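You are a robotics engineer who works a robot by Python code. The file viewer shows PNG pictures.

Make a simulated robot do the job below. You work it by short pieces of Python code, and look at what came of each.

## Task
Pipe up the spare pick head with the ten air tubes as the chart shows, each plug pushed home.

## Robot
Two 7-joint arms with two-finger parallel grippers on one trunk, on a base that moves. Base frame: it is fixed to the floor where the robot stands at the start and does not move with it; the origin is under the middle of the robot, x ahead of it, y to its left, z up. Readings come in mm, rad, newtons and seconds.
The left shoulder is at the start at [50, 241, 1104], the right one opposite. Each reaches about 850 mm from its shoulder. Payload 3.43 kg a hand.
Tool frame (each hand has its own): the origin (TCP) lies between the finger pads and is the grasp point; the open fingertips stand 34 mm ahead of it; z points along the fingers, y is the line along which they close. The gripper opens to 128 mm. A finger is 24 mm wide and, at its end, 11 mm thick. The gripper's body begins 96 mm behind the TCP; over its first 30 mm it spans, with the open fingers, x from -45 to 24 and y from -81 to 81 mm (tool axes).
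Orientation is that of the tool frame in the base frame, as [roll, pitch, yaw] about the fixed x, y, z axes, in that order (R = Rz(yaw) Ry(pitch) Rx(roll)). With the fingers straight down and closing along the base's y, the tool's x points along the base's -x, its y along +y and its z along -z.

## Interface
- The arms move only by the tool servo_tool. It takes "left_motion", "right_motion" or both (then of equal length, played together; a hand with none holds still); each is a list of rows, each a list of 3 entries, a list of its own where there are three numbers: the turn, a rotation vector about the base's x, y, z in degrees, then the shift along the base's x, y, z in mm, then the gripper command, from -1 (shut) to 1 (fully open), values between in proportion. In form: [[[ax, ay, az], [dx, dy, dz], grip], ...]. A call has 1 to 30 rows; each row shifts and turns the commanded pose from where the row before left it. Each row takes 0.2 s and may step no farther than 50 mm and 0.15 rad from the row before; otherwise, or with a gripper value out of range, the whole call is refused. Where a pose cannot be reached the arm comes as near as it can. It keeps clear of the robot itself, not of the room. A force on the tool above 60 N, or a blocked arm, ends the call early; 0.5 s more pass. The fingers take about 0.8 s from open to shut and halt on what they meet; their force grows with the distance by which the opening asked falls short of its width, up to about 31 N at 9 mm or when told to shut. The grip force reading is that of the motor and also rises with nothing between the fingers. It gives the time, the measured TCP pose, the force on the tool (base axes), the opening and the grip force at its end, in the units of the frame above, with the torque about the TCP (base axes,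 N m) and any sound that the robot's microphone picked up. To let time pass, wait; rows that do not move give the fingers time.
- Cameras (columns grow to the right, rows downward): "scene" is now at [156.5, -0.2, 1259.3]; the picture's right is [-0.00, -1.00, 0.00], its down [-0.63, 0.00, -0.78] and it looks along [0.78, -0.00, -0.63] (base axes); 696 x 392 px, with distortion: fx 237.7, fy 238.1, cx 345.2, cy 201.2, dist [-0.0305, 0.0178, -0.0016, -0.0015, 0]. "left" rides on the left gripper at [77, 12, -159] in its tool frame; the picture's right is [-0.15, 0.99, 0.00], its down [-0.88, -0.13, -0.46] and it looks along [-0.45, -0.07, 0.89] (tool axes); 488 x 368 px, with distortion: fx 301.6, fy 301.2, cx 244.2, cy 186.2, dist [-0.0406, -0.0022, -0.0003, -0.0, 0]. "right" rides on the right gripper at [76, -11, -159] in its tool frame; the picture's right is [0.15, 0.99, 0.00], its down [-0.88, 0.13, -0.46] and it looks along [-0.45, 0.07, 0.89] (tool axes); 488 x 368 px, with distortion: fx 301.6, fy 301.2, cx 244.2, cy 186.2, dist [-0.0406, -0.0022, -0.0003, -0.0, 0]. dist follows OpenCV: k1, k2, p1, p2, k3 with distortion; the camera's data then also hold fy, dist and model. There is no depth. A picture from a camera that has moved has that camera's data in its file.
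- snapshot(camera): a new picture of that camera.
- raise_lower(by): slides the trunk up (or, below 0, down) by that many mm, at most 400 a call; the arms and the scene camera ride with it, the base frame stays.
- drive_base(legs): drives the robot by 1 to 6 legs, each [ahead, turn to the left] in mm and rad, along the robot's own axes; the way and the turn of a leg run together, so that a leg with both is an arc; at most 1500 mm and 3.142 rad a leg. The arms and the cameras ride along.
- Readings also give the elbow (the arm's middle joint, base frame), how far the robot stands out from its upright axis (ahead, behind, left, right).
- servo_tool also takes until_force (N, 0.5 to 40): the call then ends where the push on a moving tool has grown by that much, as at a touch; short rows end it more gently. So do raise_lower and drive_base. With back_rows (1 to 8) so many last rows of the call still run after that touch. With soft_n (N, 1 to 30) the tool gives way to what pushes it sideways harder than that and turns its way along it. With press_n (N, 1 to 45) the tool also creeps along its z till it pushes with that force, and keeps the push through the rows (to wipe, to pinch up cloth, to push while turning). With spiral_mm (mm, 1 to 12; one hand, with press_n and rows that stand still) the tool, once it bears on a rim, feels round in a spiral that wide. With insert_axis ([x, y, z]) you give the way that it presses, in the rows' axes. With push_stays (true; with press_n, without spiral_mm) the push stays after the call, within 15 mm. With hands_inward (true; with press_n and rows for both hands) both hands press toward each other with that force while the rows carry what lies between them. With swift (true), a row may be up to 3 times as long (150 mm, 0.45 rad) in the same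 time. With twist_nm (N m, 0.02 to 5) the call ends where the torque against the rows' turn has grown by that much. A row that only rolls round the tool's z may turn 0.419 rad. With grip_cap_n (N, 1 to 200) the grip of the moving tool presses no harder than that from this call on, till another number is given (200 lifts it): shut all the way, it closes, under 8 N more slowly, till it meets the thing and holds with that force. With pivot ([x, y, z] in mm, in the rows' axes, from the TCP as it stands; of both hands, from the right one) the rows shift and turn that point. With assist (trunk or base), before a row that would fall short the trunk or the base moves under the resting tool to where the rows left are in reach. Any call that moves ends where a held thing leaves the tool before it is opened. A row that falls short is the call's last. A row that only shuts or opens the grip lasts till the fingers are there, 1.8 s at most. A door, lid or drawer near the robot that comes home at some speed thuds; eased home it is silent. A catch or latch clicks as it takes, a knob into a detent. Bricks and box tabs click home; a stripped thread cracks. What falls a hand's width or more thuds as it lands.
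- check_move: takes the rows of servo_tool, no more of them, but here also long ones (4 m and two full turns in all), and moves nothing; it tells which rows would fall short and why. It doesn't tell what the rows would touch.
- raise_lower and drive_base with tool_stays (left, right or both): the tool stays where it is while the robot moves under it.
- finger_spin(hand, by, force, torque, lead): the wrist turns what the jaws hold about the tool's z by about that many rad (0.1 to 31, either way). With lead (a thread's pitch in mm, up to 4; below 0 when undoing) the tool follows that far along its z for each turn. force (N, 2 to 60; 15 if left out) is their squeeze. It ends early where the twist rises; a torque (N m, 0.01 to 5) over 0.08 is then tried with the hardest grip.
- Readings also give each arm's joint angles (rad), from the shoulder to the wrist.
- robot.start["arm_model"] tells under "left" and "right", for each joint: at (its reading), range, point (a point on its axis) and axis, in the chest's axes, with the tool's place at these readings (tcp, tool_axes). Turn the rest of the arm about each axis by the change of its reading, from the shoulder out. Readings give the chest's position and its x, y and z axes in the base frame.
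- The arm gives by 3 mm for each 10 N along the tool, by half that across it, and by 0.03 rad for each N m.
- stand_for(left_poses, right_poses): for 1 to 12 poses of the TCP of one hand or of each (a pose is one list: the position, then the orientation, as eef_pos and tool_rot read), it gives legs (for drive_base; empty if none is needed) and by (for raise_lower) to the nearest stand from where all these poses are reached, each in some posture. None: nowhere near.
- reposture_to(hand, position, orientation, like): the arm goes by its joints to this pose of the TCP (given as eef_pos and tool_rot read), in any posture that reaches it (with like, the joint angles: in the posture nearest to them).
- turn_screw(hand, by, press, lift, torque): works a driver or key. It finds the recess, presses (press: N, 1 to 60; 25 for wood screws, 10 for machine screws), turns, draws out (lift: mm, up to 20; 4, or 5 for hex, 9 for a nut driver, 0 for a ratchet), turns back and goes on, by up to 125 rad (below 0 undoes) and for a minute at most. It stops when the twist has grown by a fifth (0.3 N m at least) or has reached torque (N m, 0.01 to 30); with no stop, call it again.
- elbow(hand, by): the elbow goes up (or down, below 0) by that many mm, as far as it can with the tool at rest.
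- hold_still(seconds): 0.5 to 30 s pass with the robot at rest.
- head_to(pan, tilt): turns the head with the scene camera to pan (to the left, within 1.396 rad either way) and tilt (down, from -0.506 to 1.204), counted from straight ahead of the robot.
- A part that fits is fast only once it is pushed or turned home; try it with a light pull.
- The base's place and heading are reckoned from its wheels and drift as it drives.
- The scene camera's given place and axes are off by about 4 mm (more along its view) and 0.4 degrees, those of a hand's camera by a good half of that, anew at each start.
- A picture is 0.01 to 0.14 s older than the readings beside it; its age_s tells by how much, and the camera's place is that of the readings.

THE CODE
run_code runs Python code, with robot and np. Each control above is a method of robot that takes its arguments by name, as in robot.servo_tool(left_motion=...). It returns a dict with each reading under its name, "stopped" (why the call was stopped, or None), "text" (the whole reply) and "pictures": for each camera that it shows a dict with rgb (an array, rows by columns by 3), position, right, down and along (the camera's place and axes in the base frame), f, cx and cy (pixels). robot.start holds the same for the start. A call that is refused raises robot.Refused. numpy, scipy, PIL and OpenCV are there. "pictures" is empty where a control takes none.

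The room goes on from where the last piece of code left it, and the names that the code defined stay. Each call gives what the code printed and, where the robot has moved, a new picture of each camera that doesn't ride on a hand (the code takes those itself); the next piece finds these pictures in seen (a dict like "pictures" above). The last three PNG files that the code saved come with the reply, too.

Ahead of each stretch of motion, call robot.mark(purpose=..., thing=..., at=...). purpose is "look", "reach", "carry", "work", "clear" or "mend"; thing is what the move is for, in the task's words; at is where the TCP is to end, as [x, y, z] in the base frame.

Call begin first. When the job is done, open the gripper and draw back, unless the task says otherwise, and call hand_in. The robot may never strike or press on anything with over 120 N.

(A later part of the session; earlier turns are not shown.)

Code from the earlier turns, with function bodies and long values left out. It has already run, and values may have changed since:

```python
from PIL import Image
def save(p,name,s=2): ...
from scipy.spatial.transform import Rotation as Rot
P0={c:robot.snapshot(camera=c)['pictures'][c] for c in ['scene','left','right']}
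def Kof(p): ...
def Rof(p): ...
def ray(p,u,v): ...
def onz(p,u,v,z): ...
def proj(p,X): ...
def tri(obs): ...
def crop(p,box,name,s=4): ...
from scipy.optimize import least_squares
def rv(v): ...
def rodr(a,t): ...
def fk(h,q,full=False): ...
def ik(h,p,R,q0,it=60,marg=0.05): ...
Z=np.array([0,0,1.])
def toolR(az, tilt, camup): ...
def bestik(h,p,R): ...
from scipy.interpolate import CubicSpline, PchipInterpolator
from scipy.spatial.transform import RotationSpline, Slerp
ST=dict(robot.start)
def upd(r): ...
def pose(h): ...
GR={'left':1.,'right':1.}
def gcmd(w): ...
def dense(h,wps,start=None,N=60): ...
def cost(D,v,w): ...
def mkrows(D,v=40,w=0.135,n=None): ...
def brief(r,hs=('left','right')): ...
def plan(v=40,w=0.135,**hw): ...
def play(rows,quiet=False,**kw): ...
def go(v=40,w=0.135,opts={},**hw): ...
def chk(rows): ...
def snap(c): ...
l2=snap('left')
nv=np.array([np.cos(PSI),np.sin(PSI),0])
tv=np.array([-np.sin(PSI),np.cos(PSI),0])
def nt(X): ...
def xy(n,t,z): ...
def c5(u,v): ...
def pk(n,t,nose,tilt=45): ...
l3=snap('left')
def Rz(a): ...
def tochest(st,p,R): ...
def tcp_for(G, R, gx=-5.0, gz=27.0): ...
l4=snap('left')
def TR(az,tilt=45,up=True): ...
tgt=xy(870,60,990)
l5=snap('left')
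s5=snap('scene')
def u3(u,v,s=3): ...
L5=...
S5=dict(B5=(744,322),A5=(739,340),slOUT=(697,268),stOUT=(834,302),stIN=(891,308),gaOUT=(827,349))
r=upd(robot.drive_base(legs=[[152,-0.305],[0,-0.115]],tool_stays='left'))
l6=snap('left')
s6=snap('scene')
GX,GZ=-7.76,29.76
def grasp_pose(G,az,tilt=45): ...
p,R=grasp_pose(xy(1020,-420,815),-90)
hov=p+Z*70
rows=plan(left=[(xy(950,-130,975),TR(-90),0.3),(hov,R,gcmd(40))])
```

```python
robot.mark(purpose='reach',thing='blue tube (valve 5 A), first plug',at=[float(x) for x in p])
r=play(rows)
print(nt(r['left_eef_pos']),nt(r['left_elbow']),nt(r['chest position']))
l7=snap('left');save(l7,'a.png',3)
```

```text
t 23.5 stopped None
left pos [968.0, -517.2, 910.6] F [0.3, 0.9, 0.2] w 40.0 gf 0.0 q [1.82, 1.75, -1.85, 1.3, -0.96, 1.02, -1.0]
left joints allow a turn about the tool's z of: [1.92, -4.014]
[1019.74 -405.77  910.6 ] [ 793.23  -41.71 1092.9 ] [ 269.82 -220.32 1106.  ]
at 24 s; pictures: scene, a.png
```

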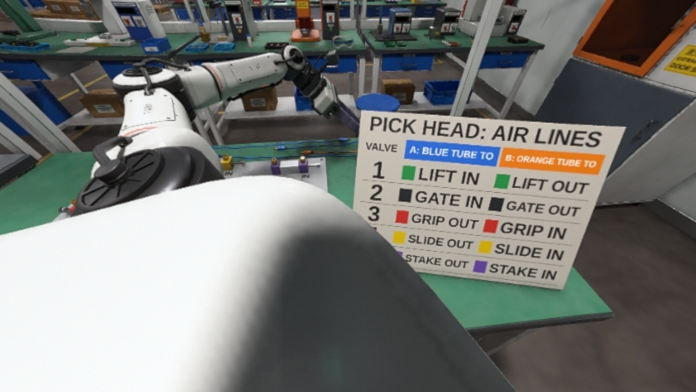

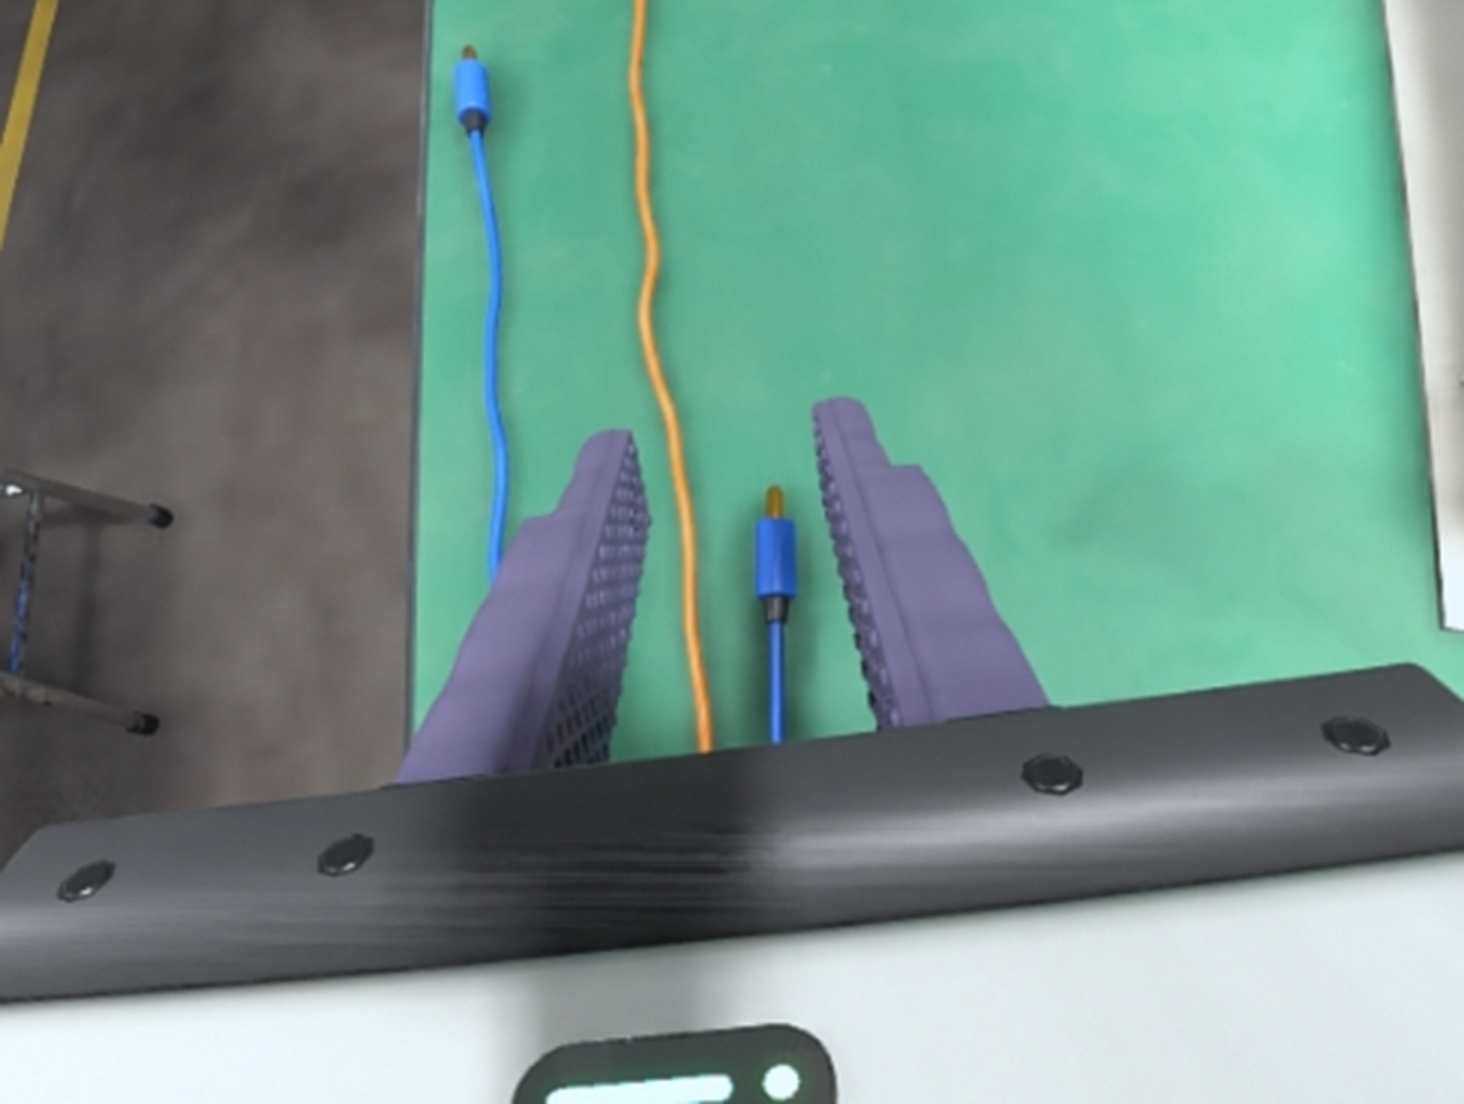

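```python
from PIL import ImageDraw
def toolpts(h,pts):
    p,R=pose(h); return np.array([p+R@np.array(x,float) for x in pts])
def show(pic,name,box=None,s=4,pts=[],lines=[]):
    if box is None: box=(0,0,pic['rgb'].shape[1],pic['rgb'].shape[0])
    box=tuple(int(round(b)) for b in box)
    im=Image.fromarray(pic['rgb']).crop(box); im=im.resize((int(im.width*s),int(im.height*s)),Image.BICUBIC)
    d=ImageDraw.Draw(im)
    f=lambda uv:((uv[0]-box[0]+.5)*s-.5,(uv[1]-box[1]+.5)*s-.5)
    for X in pts:
        u,v=f(proj(pic,X)[0]); d.line([u-4,v,u+4,v],fill=(255,0,0));d.line([u,v-4,u,v+4],fill=(255,0,0))
    for L in lines: d.line([f(x) for x in proj(pic,L)],fill=(255,255,0))
    im.save(name); return lambda u,v:((u+.5)/s-.5+box[0],(v+.5)/s-.5+box[1])
w=ST['left_grip_width']/2
lines=[toolpts('left',[(12,sg*w,-30),(12,sg*w,34),(-12,sg*w,34),(-12,sg*w,-30)]) for sg in (1,-1)]+[toolpts('left',[(12,sg*w,34),(12,sg*(w+11),34),(12,sg*(w+11),15)]) for sg in (1,-1)]
f7=show(l7,'a.png',(170,110,330,240),8,lines=lines)
for k,a in dict(tip=(774,486),front=(775,518),rear=(776,596),collar=(777,622),tube=(778,735),sl=(756,560),sr=(796,560),orange=(688,570),F2r=(471,88)).items(): print(k,nt(onz(l7,*u3(*a),812)))
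print(nt(tri([(l7,*u3(775,557)),(s5,*u3(1008,331,2))])[0]))
pp,RR=pose('left');print(RR.T@(l7['position']-pp),RR.T@Rof(l7))
```

```text
tip [1013.14 -455.85  812.  ]
front [1014.11 -445.06  812.  ]
rear [1016.79 -419.84  812.  ]
collar [1017.45 -411.71  812.  ]
tube [1021.16 -378.03  812.  ]
sl [1021.57 -432.13  812.  ]
sr [1009.32 -430.45  812.  ]
orange [1042.94 -431.76  812.  ]
F2r [1111.13 -641.1   812.  ]
[1016.11 -432.5   805.83]
[  76.33    9.36 -160.93] [[-0.15 -0.88 -0.45]
 [ 0.99 -0.13 -0.06]
 [-0.   -0.46  0.89]]
at 24 s; pictures: a.png
```

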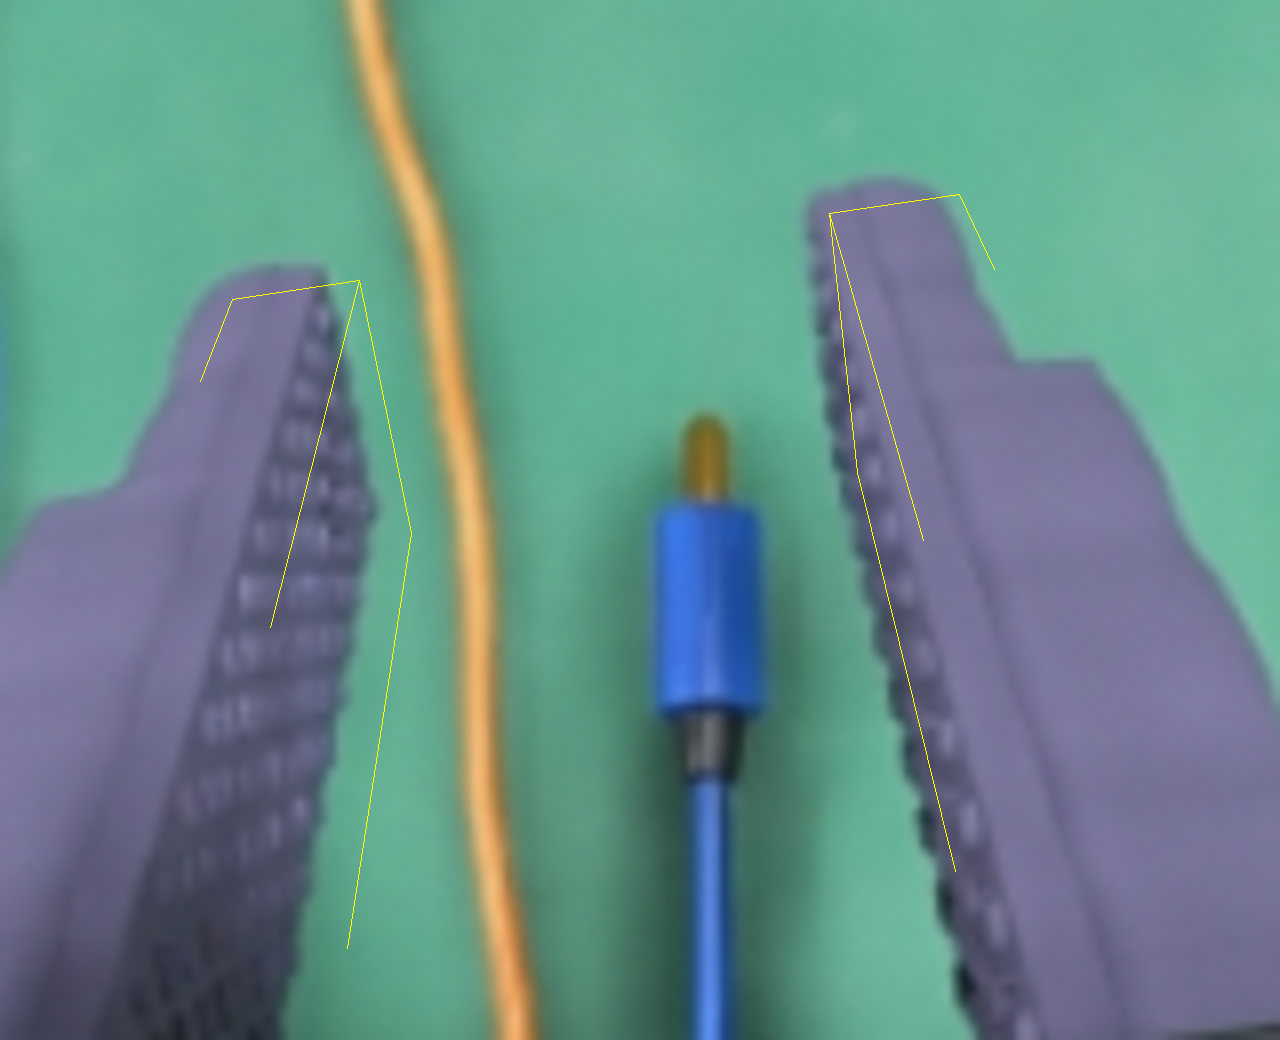

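```python
print(ST['left_eef_pos'],ST['left_tool_rot'])
for i in range(3):
    r=robot.snapshot(camera='left');pc=r['pictures']['left']
    print(list(r.keys()) if i==0 else '',r.get('left_eef_pos'),r.get('left_tool_rot'),pc['position'],np.round(pc['along'],4).tolist(),r.get('clock'))
print(l7['position'],np.round(l7['along'],4).tolist())
print(r['text'])
np.set_printoptions(precision=4)
print(RR.T@Rof(l7));R0=Rot.from_euler('xyz',robot.start['left_tool_rot']).as_matrix();print(R0.T@Rof(P0['left']),R0.T@(P0['left']['position']-robot.start['left_eef_pos']))
R0=Rot.from_euler('xyz',robot.start['right_tool_rot']).as_matrix();print(R0.T@Rof(P0['right']),R0.T@(P0['right']['position']-robot.start['right_eef_pos']))
np.set_printoptions(precision=2)
```

```text
[968.0, -517.2, 910.6] [3.14, -0.785, -1.679]
['stopped', 'text', 'taken', 'pictures'] None None [ 965.4 -456.8 1078.4] [0.0292, -0.3156, -0.9485] None
 None None [ 965.4 -456.8 1078.4] [0.0292, -0.3156, -0.9485] None
 None None [ 965.4 -456.8 1078.4] [0.0292, -0.3156, -0.9485] None
[ 965.4 -456.8 1078.4] [0.0292, -0.3156, -0.9485]
taken
[[-0.1472 -0.8805 -0.4507]
 [ 0.9891 -0.1324 -0.0645]
 [-0.0028 -0.4553  0.8904]]
[[-0.1469 -0.8808 -0.4502]
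 [ 0.9892 -0.1308 -0.0669]
 [ 0.0001 -0.455   0.8905]] [  75.8327   10.9498 -160.7824]
[[ 0.146  -0.8812 -0.4497]
 [ 0.9893  0.1303  0.0659]
 [ 0.0006 -0.4546  0.8908]] [  76.3357  -10.8673 -158.7764]
at 24 s; pictures: none, as the robot has not moved
```

```python
for pc,T in [(P0['left'],robot.start['left_eef_pos']),(l2,[260.1,298.1,948.5]),(l3,[338.6,172.8,1010.1]),(l4,[512.6,-280.9,1009.3]),(l5,xy(870.98,59.72,991.1)),(l6,[871.1,-38.6,991.8]),(l7,[968.0,-517.2,910.6])]:
    print(Rof(pc).T@(np.array(T)-pc['position']))
Rc=np.array([[-0.1469,-0.8808,-0.4502],[0.9892,-0.1308,-0.0669],[0.0001,-0.455,0.8905]])
print('stated',Rc.T@-np.array([77,12,-159.]))
r=upd(robot.hold_still(seconds=0.5));print(r['left_eef_pos'],r['left_tool_rot'],r['left_contact_force'])
pc=snap('left');print(pc['position'],Rof(pc).T@(np.array(r['left_eef_pos'])-pc['position']))
```

```text
[  0.32  -4.94 178.05]
[  0.11  -5.04 179.12]
[  0.15  -2.36 178.55]
[  1.83  -4.8  179.77]
[ -1.01  -2.47 177.81]
[  1.06  -2.41 177.42]
[  1.52  -4.83 178.3 ]
stated [ -0.54  -2.95 177.06]
[968.3, -517.3, 911.1] [3.14, -0.785, -1.679] [0.6, 1.2, -0.4]
[ 965.1 -457.3 1078.1] [  1.09  -4.5  177.43]
at 24 s; pictures: scene
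```

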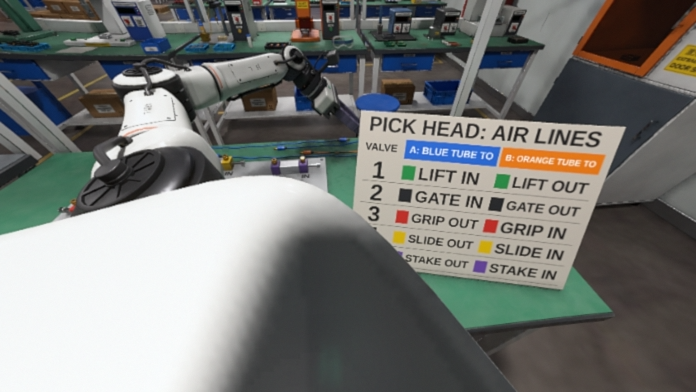

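```python
show(l6,'a.png',(120,135,180,195),10);show(l6,'b.png',(320,110,380,170),10);show(l7,'c.png',(185,120,305,190),10)
```

```text
at 24 s; pictures: a.png, b.png, c.png
```

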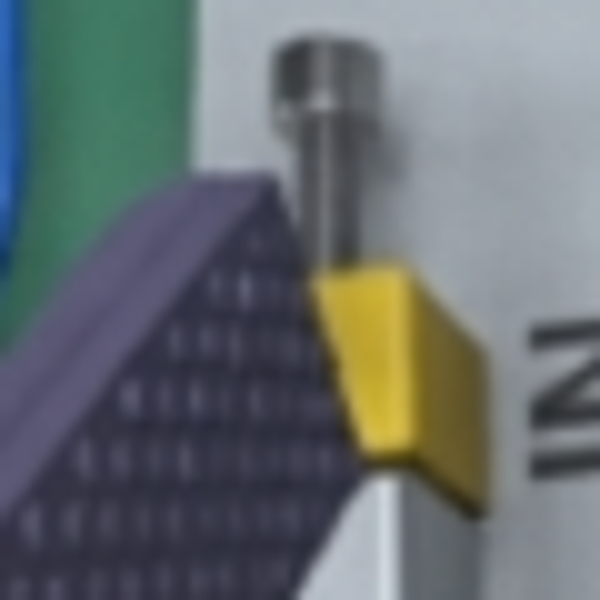

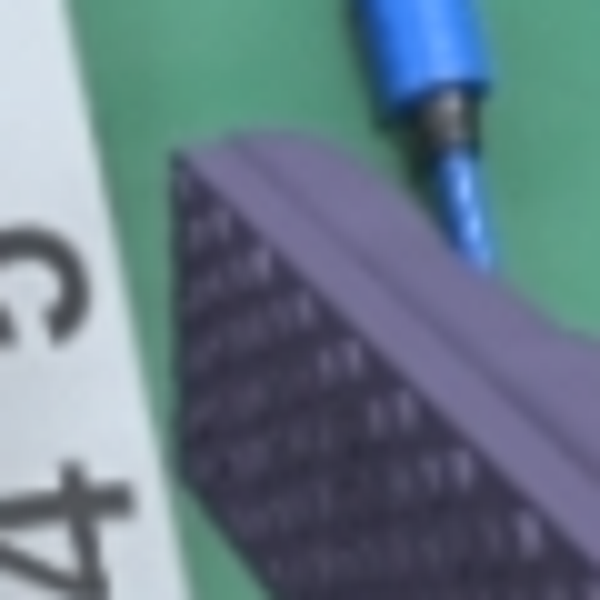

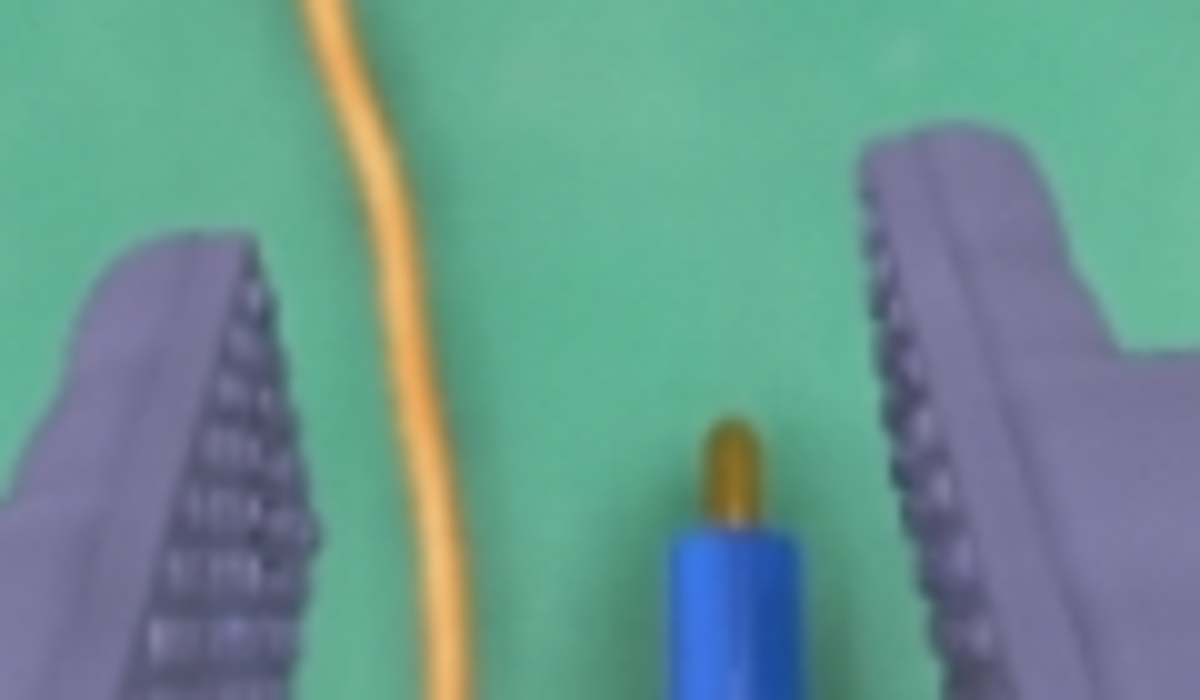

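```python
def cb(u,v,box,s): return (u+.5)/s-.5+box[0],(v+.5)/s-.5+box[1]
obs=[((12,-63.75,34),cb(277,176,(120,135),10)),((-12,-63.75,34),cb(366,470,(120,135),10)),((12,63.75,34),cb(172,152,(320,110),10)),((-12,63.75,34),cb(178,482,(320,110),10)),
     ((12,-20,34),cb(254,233,(185,120),10)),((-12,-20,34),cb(320,535,(185,120),10)),((12,20,34),cb(860,148,(185,120),10)),((-12,20,34),cb(898,480,(185,120),10))]
Rc=Rot.from_matrix(np.array([[-0.1470,-0.8807,-0.4504],[0.9892,-0.1315,-0.0660],[-0.001,-0.4551,0.8905]])).as_matrix()
def mkcam(pos,Rm,base): 
    d=dict(base);d.update(position=np.array(pos,float),right=Rm[:,0],down=Rm[:,1],along=Rm[:,2]);return d
def res(x):
    c=mkcam(x[:3],Rc,l7);return np.concatenate([proj(c,np.array(X)+[0,np.sign(X[1])*x[3],0])[0]-uv for X,uv in obs])
so=least_squares(res,[77,12,-159,0]);print(so.x,so.fun)
```

```text
[  74.06   11.88 -160.27    0.66] [-0.02 -0.51  0.69  1.04 -0.07 -0.25 -0.27  0.32 -0.26 -0.33 -0.17  1.4   0.11 -0.57  0.02 -1.  ]
at 24 s; pictures: none, as the robot has not moved
```

```python
CAM={'left':dict(p=np.array([74.8,11.9,-160.3]),R=Rc,off=np.array([0.57,-3.84,178.3]))}
EST={}
def upd(r):
    ST.update({k:v for k,v in r.items() if k!='pictures'}); EST.clear(); return r
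def pose(h):
    if h in EST: return EST[h]
    return np.array(ST[h+'_eef_pos'],float),Rot.from_euler('xyz',ST[h+'_tool_rot']).as_matrix()
def look(h):
    pc=snap(h);EST.pop(h,None);p,R=pose(h);C=CAM[h]
    R2=Rof(pc)@C['R'].T;p2=pc['position']+Rof(pc)@C['off']
    Rm=Rot.from_matrix(np.array([R,R2])).mean().as_matrix();pm=(p+p2)/2
    EST[h]=(pm,Rm);d=mkcam(pm+Rm@C['p'],Rm@C['R'],pc);d['tool']=(pm,Rm);d['dis']=p2-p;return d
def az_of(v): return np.degrees(np.arctan2(v@tv,v@nv))
l7=look('left');print(l7['dis'])
ZT=807.
pts={k:onz(l7,*u3(*a),ZT+6.5) for k,a in dict(tip=(774,486),front=(775,518),rear=(776,596),collar=(777,622)).items()}
for k in pts: print(k,nt(pts[k]))
a=pts['tip']-pts['collar'];a/=np.linalg.norm(a);az=az_of(a);print(az)
C=(pts['front']+pts['rear'])/2
G=C-3*a;G[2]=ZT+6.5
p,R=grasp_pose(G,az);print(nt(p))
robot.mark(purpose='reach',thing='blue tube (valve 5 A), first plug',at=[float(x) for x in p])
r=go(left=[(p+Z*40,R,gcmd(24)),(p+Z*9,R,gcmd(22))],v=25)
l8=look('left');print(l8['dis'],nt(l8['tool'][0]))
show(l8,'a.png',(170,110,330,240),8,pts=list(pts.values()))
```

```text
[ 0.68  0.21 -0.99]
tip [1011.6  -454.02  813.5 ]
front [1012.55 -443.35  813.5 ]
rear [1015.18 -418.41  813.5 ]
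collar [1015.83 -410.36  813.5 ]
-95.52939131736643
[1015.65 -412.41  840.03]
t 25.3 stopped None
left pos [963.4, -521.9, 848.6] F [-0.2, -0.6, -0.3] w 22.6 gf 0.1 q [1.74, 1.65, -2.04, 1.17, -0.67, 0.94, -1.32]
left joints allow a turn about the tool's z of: [1.745, -4.363]
[ 0.13 -1.04 -0.09] [1015.82 -411.46  848.56]
at 25 s; pictures: scene, a.png
```

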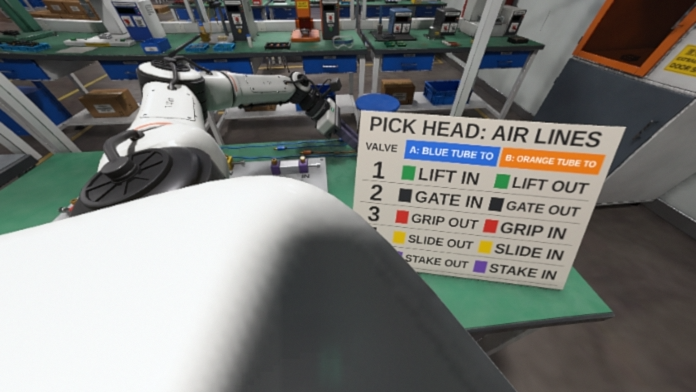

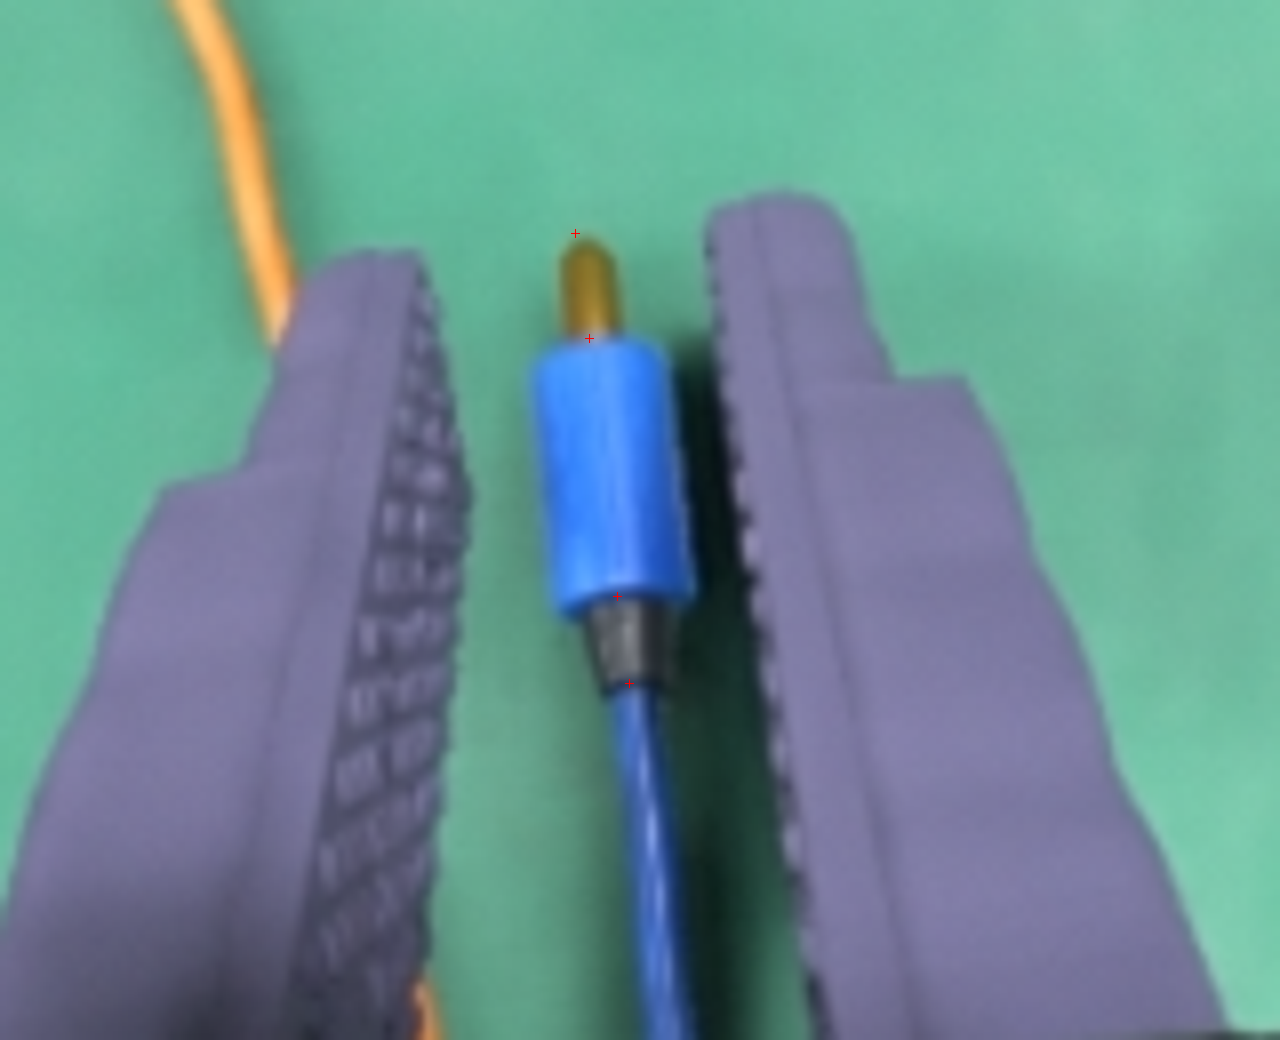

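```python
def mv(h,rows,quiet=False,**kw):
    r=upd(robot.servo_tool(**{h+'_motion':[[list(map(float,a)),list(map(float,d)),float(g)] for a,d,g in rows]},**kw));GR[h]=rows[-1][2]
    if not quiet: brief(r,(h,))
    return r
O=[0,0,0]
r=mv('left',[(O,[0,0,-1.5],gcmd(22))]*12,until_force=3)
l9=look('left');print(l9['dis'],nt(l9['tool'][0]),r['left_ft_torque'])
show(l9,'a.png',(170,110,330,240),8,pts=list(pts.values()))
```

```text
t 27.9 stopped None
left pos [963.4, -523.2, 832.7] F [-0.1, -0.5, 2.1] w 22.6 gf 0.0 q [1.71, 1.62, -2.08, 1.14, -0.58, 0.91, -1.39]
left joints allow a turn about the tool's z of: [1.571, -4.363]
[ 0.63 -1.4  -1.4 ] [1016.23 -412.91  832.  ] [-0.1, 0.02, -0.02]
at 28 s; pictures: scene, a.png
```

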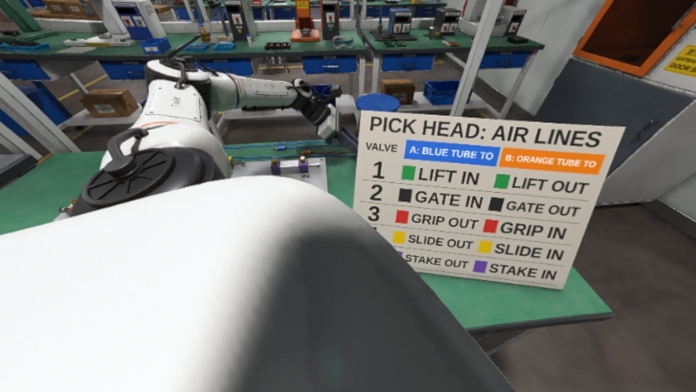

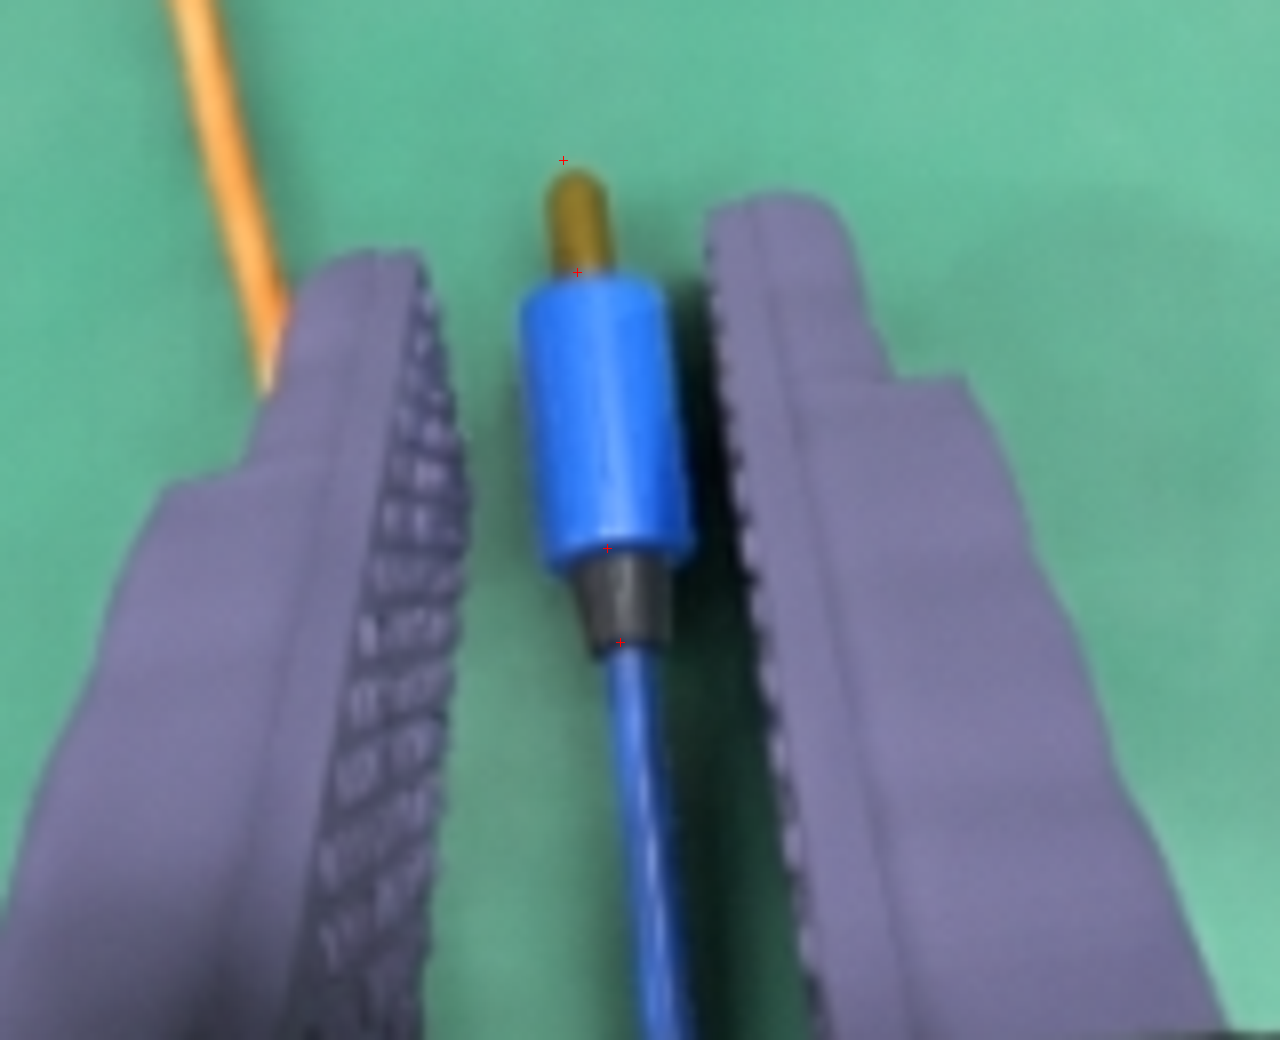

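```python
ZT=800.
r=mv('left',[(O,[0,0,0.5],-1),(O,O,-1),(O,O,-1)])
l10=look('left');print(l10['dis'],nt(l10['tool'][0]),r['left_ft_torque'])
f=show(l10,'a.png',(200,110,300,220),10)
```

```text
t 29.1 stopped None
left pos [963.7, -522.8, 832.7] F [0.1, 0.9, 3.0] w 11.2 gf 30.7 q [1.71, 1.63, -2.08, 1.15, -0.58, 0.9, -1.39]
left joints allow a turn about the tool's z of: [1.571, -4.363]
[ 0.8  -0.94  0.03] [1016.54 -412.24  832.72] [0.0, -0.01, 0.02]
at 29 s; pictures: scene, a.png
```

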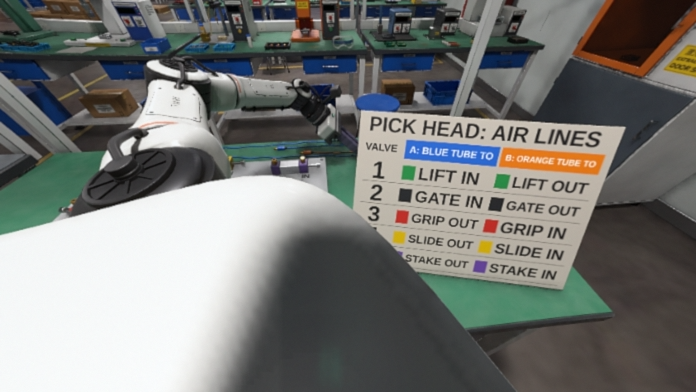

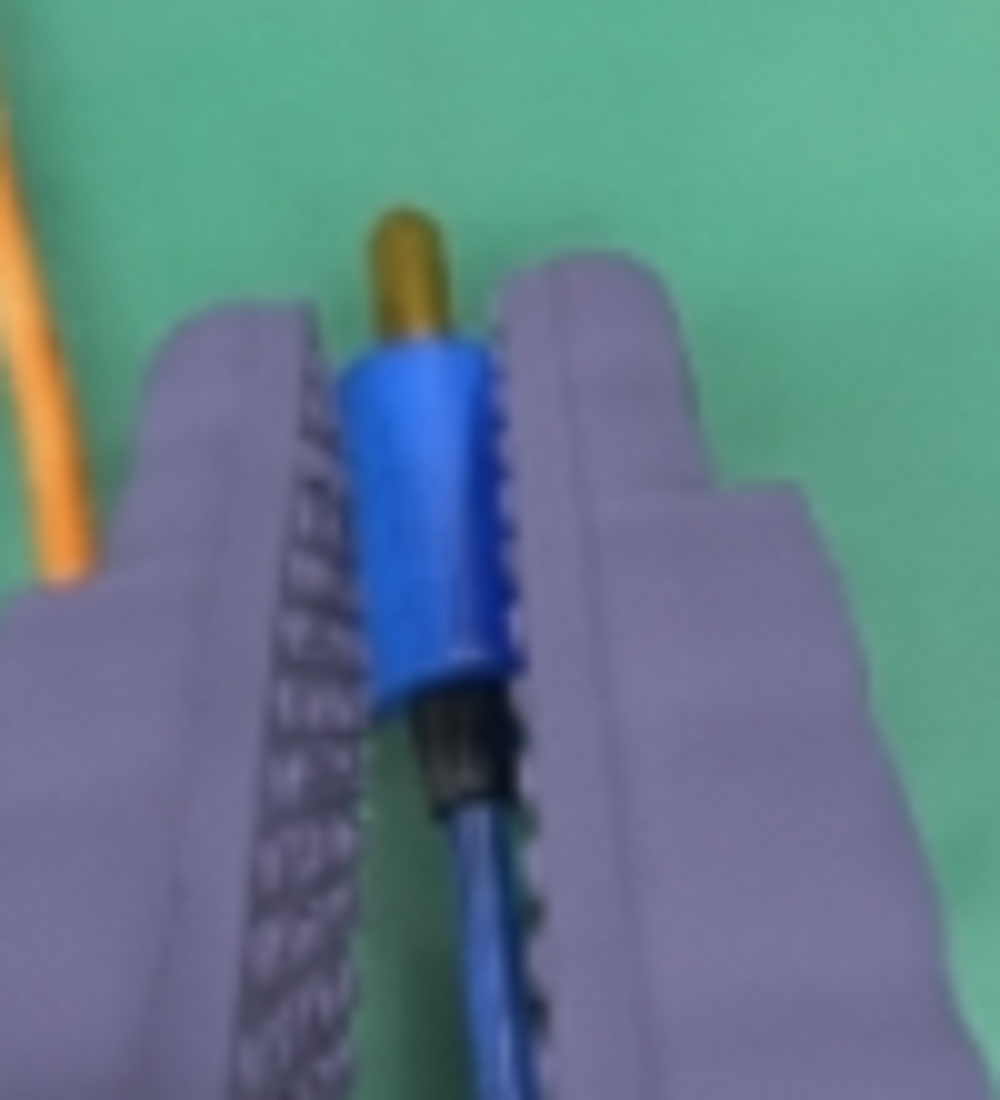

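```python
def intool(pic,X): p,R=pic['tool']; return R.T@(X-p)
zc=l10['tool'][0][2]-32.5+6
for k,a in dict(tip=(403,205),front=(413,365),rear=(447,700),collar=(470,812)).items(): print(k,intool(l10,onz(l10,*f(*a),zc)))
def fixpic(h,pc,T=None):
    C=CAM[h];Rm=Rof(pc)@C['R'].T;pm=pc['position']+Rof(pc)@C['off']
    if T is not None: pm=(pm+np.array(T))/2
    d=mkcam(pm+Rm@C['p'],Rm@C['R'],pc);d['tool']=(pm,Rm);return d
l6f=fixpic('left',l6,[871.1,-38.6,991.8]);l5f=fixpic('left',l5,xy(870.98,59.72,991.1))
def hole(pic,u,v,rad=2.6):
    g=pic['rgb'].astype(float);br=g[...,0]+g[...,1]-g[...,2]*1.0
    for _ in range(6):
        yy,xx=np.mgrid[int(v)-6:int(v)+8,int(u)-6:int(u)+8];ok=(yy>=0)&(xx>=0);yy=yy.clip(0);xx=xx.clip(0)
        m=(np.hypot(xx-u,yy-v)<rad+1.2)&ok;b=br[yy,xx];w=np.clip(np.percentile(b[m],75)-b,0,None)*m
        u,v=(w*xx).sum()/w.sum(),(w*yy).sum()/w.sum()
    return u,v
L6=dict(B5=(774,385),A5=(872,373),B4=(784,469),A4=(886,457),B3=(794,559),A3=(900,545),B2=(806,656),A2=(915,642),slOUT=(426,715),stOUT=(513,179),stIN=(512,37),gaOUT=(794,135))
H6={k:hole(l6f,*u3(*L6[k])) for k in L6}
for k in H6: print(k,np.array(H6[k])-u3(*L6[k]),nt(onz(l6f,*H6[k],848)),nt(onz(l5f,*hole(l5f,*u3(*L5[k])),848)))
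def ins_pose(tip,az,T,a=None):
    R=TR(az,45,False); return tip-R@T,R
TIP=intool(l10,onz(l10,*f(403,205),zc))
port=onz(l6f,*H6['stOUT'],848)
for az in (-45,-60,-75):
    ph,Rh=ins_pose(port+Z*22,az,TIP);p0,R0=pose('left')
    Rm=Slerp([0,1],Rot.from_matrix(np.array([R0,Rh])))
    rows=plan(left=[(p0+Z*40,R0,-1),(p0+Z*110+(ph-p0)*[.35,.35,0],Rm(0.35).as_matrix(),-1),(ph+Z*35,Rm(0.92).as_matrix(),-1),(ph,Rh,-1)]);chk(rows)
```

```text
tip [13.3  -0.18 51.07]
front [ 4.34 -0.75 42.03]
rear [-13.44  -0.99  24.09]
collar [-19.16  -0.29  18.32]
B5 [-0.41 -0.6 ] [857.18 -51.54 848.  ] [857.77 -49.63 848.  ]
A5 [-0.66 -0.83] [819.87 -50.84 848.  ] [820.54 -49.22 848.  ]
B4 [-0.3 -0.6] [857.67 -16.21 848.  ] [858.08 -14.45 848.  ]
A4 [-0.78 -0.77] [820.38 -15.5  848.  ] [820.94 -14.05 848.  ]
B3 [-0.   -0.63] [858.2   19.12 848.  ] [858.43  20.71 848.  ]
A3 [-0.74 -0.22] [820.98  19.65 848.  ] [821.26  21.08 848.  ]
B2 [-0.34 -1.18] [858.9   54.16 848.  ] [858.95  55.75 848.  ]
A2 [ 0.16 -0.81] [820.63  54.69 848.  ] [820.56  56.08 848.  ]
slOUT [-0.14 -0.15] [995.87  59.08 848.  ] [995.65  61.44 848.  ]
stOUT [-0.38 -1.  ] [ 957.01 -171.34  848.  ] [ 958.02 -168.64  848.  ]
stIN [-0.5  -0.63] [ 955.73 -253.92  848.  ] [ 957.41 -251.09  848.  ]
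gaOUT [-0.42 -0.83] [ 834.   -169.25  848.  ] [ 835.29 -167.15  848.  ]
21 rows: left hand would fall short: row 19, 20, 21 (row 19: joint 2, 7 at its end (1 is at the shoulder); short by 3.0 mm and 0.122 rad; another posture of the arm reaches the last pose; with assist the robot looks for a place from which the rows are in reach)
23 rows: left hand would fall short: row 18, 19, 20, 21, 22, 23 (row 18: joint 7 at its end (1 is at the shoulder); short by 4.0 mm and 0.035 rad; another posture of the arm reaches the last pose; with assist the robot looks for a place from which the rows are in reach)
24 rows: left hand would fall short: row 18, 19, 20, 21, 22, 23, 24 (row 18: joint 7 at its end (1 is at the shoulder); short by 15.0 mm and 0.122 rad; another posture of the arm reaches the last pose; with assist the robot looks for a place from which the rows are in reach)
at 29 s; pictures: scene
```

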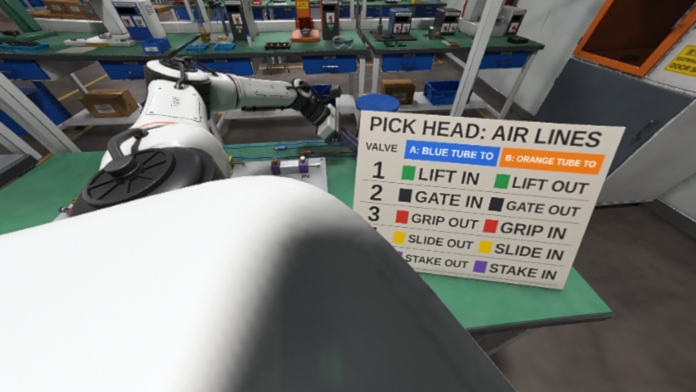

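```python
def TRR(az,rho,tilt=45): return TR(az,tilt,True)@Rz(np.radians(rho))
def sim(h,rows,q=None,pr=None):
    # rough forecast of the joints (least joint motion)
    q=np.array(ST[h+'_joint angles'] if q is None else q,float);Rb=np.array(ST['chest axes']).T;c=np.array(ST['chest position'])
    p,R=pose(h) if pr is None else pr;out=[]
    for a,d,g in rows[h]:
        p=p+d;R=rv(np.radians(a))@R
        q,e=ik(h,Rb.T@(p-c),Rb.T@R,q,10,0.0);out.append(np.r_[q,e,nt(c+Rb@fk(h,q,True)[2][3])])
    return np.array(out)
def carry_wps(h,az0,az1,rho1,ph,lift=110,over=35,via=None):
    p0,R0=pose(h);W=[(p0+Z*35,R0,-1)]
    ctrl=[p0+Z*35,p0+Z*lift+(ph-p0)*[.25,.25,0]]+([] if via is None else via)+[ph+Z*over]
    ctrl=np.array(ctrl);s=np.r_[0,np.cumsum(np.linalg.norm(np.diff(ctrl,axis=0),axis=1))];f=PchipInterpolator(s/s[-1],ctrl)
    for u in np.linspace(0,1,9)[1:]: W.append((f(u),TRR(az0+(az1-az0)*u,rho1*u),-1))
    W.append((ph,TRR(az1,rho1),-1));return W
for az1 in (-75,-90,-105):
    ph,Rh=ins_pose(port+Z*22,az1,TIP)
    rows=plan(left=carry_wps('left',az,az1,-180,ph) if False else carry_wps('left',-95.5,az1,-180,ph));chk(rows);print(sim('left',rows)[-1])
```

```text
28 rows: every row is in reach
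[   1.38    2.48   -1.67    1.66   -0.67    0.97    1.87    0.    626.89  103.2  1147.81]
27 rows: every row is in reach
[   1.43    2.33   -1.66    1.41   -0.65    1.25    1.65    0.    667.39   85.54 1132.03]
26 rows: every row is in reach
[   1.48    2.16   -1.66    1.15   -0.67    1.52    1.44    0.    711.42   55.95 1118.32]
at 29 s; pictures: scene
```

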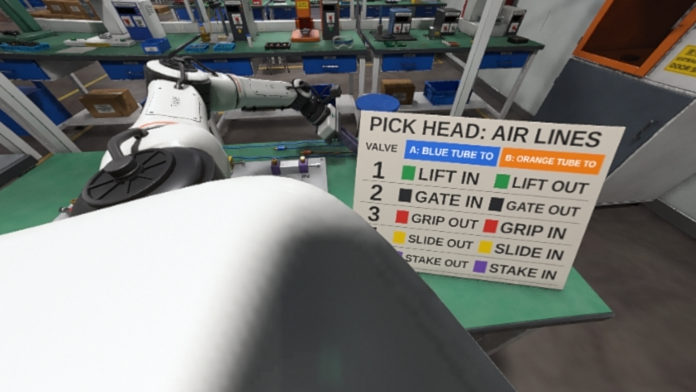

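```python
ph,Rh=ins_pose(port+Z*22,-90,TIP)
rows=plan(left=carry_wps('left',-95.5,-90,-180,ph),w=0.14)
robot.mark(purpose='carry',thing='blue tube plug to STAKE OUT',at=[float(x) for x in ph])
r=play(rows)
l11=look('left');print(l11['dis'],nt(l11['tool'][0]),nt(ph))
def rot180(name): Image.open(name).rotate(180).save(name)
show(l11,'a.png',None,3,pts=[port,l11['tool'][0]+l11['tool'][1]@TIP]);rot180('a.png')
s7=snap('scene');show(s7,'b.png',(150,60,380,200),6)
```

```text
t 34.8 stopped None
left pos [934.8, -249.6, 915.6] F [0.1, 0.1, 0.9] w 11.4 gf 30.5 q [1.46, 2.34, -1.65, 1.42, -0.67, 1.27, 1.66]
left joints allow a turn about the tool's z of: [4.887, -2.269]
[-0.29 -1.26  0.11] [ 956.77 -144.2   915.66] [ 957.19 -144.62  915.52]
at 35 s; pictures: scene, a.png, b.png
```

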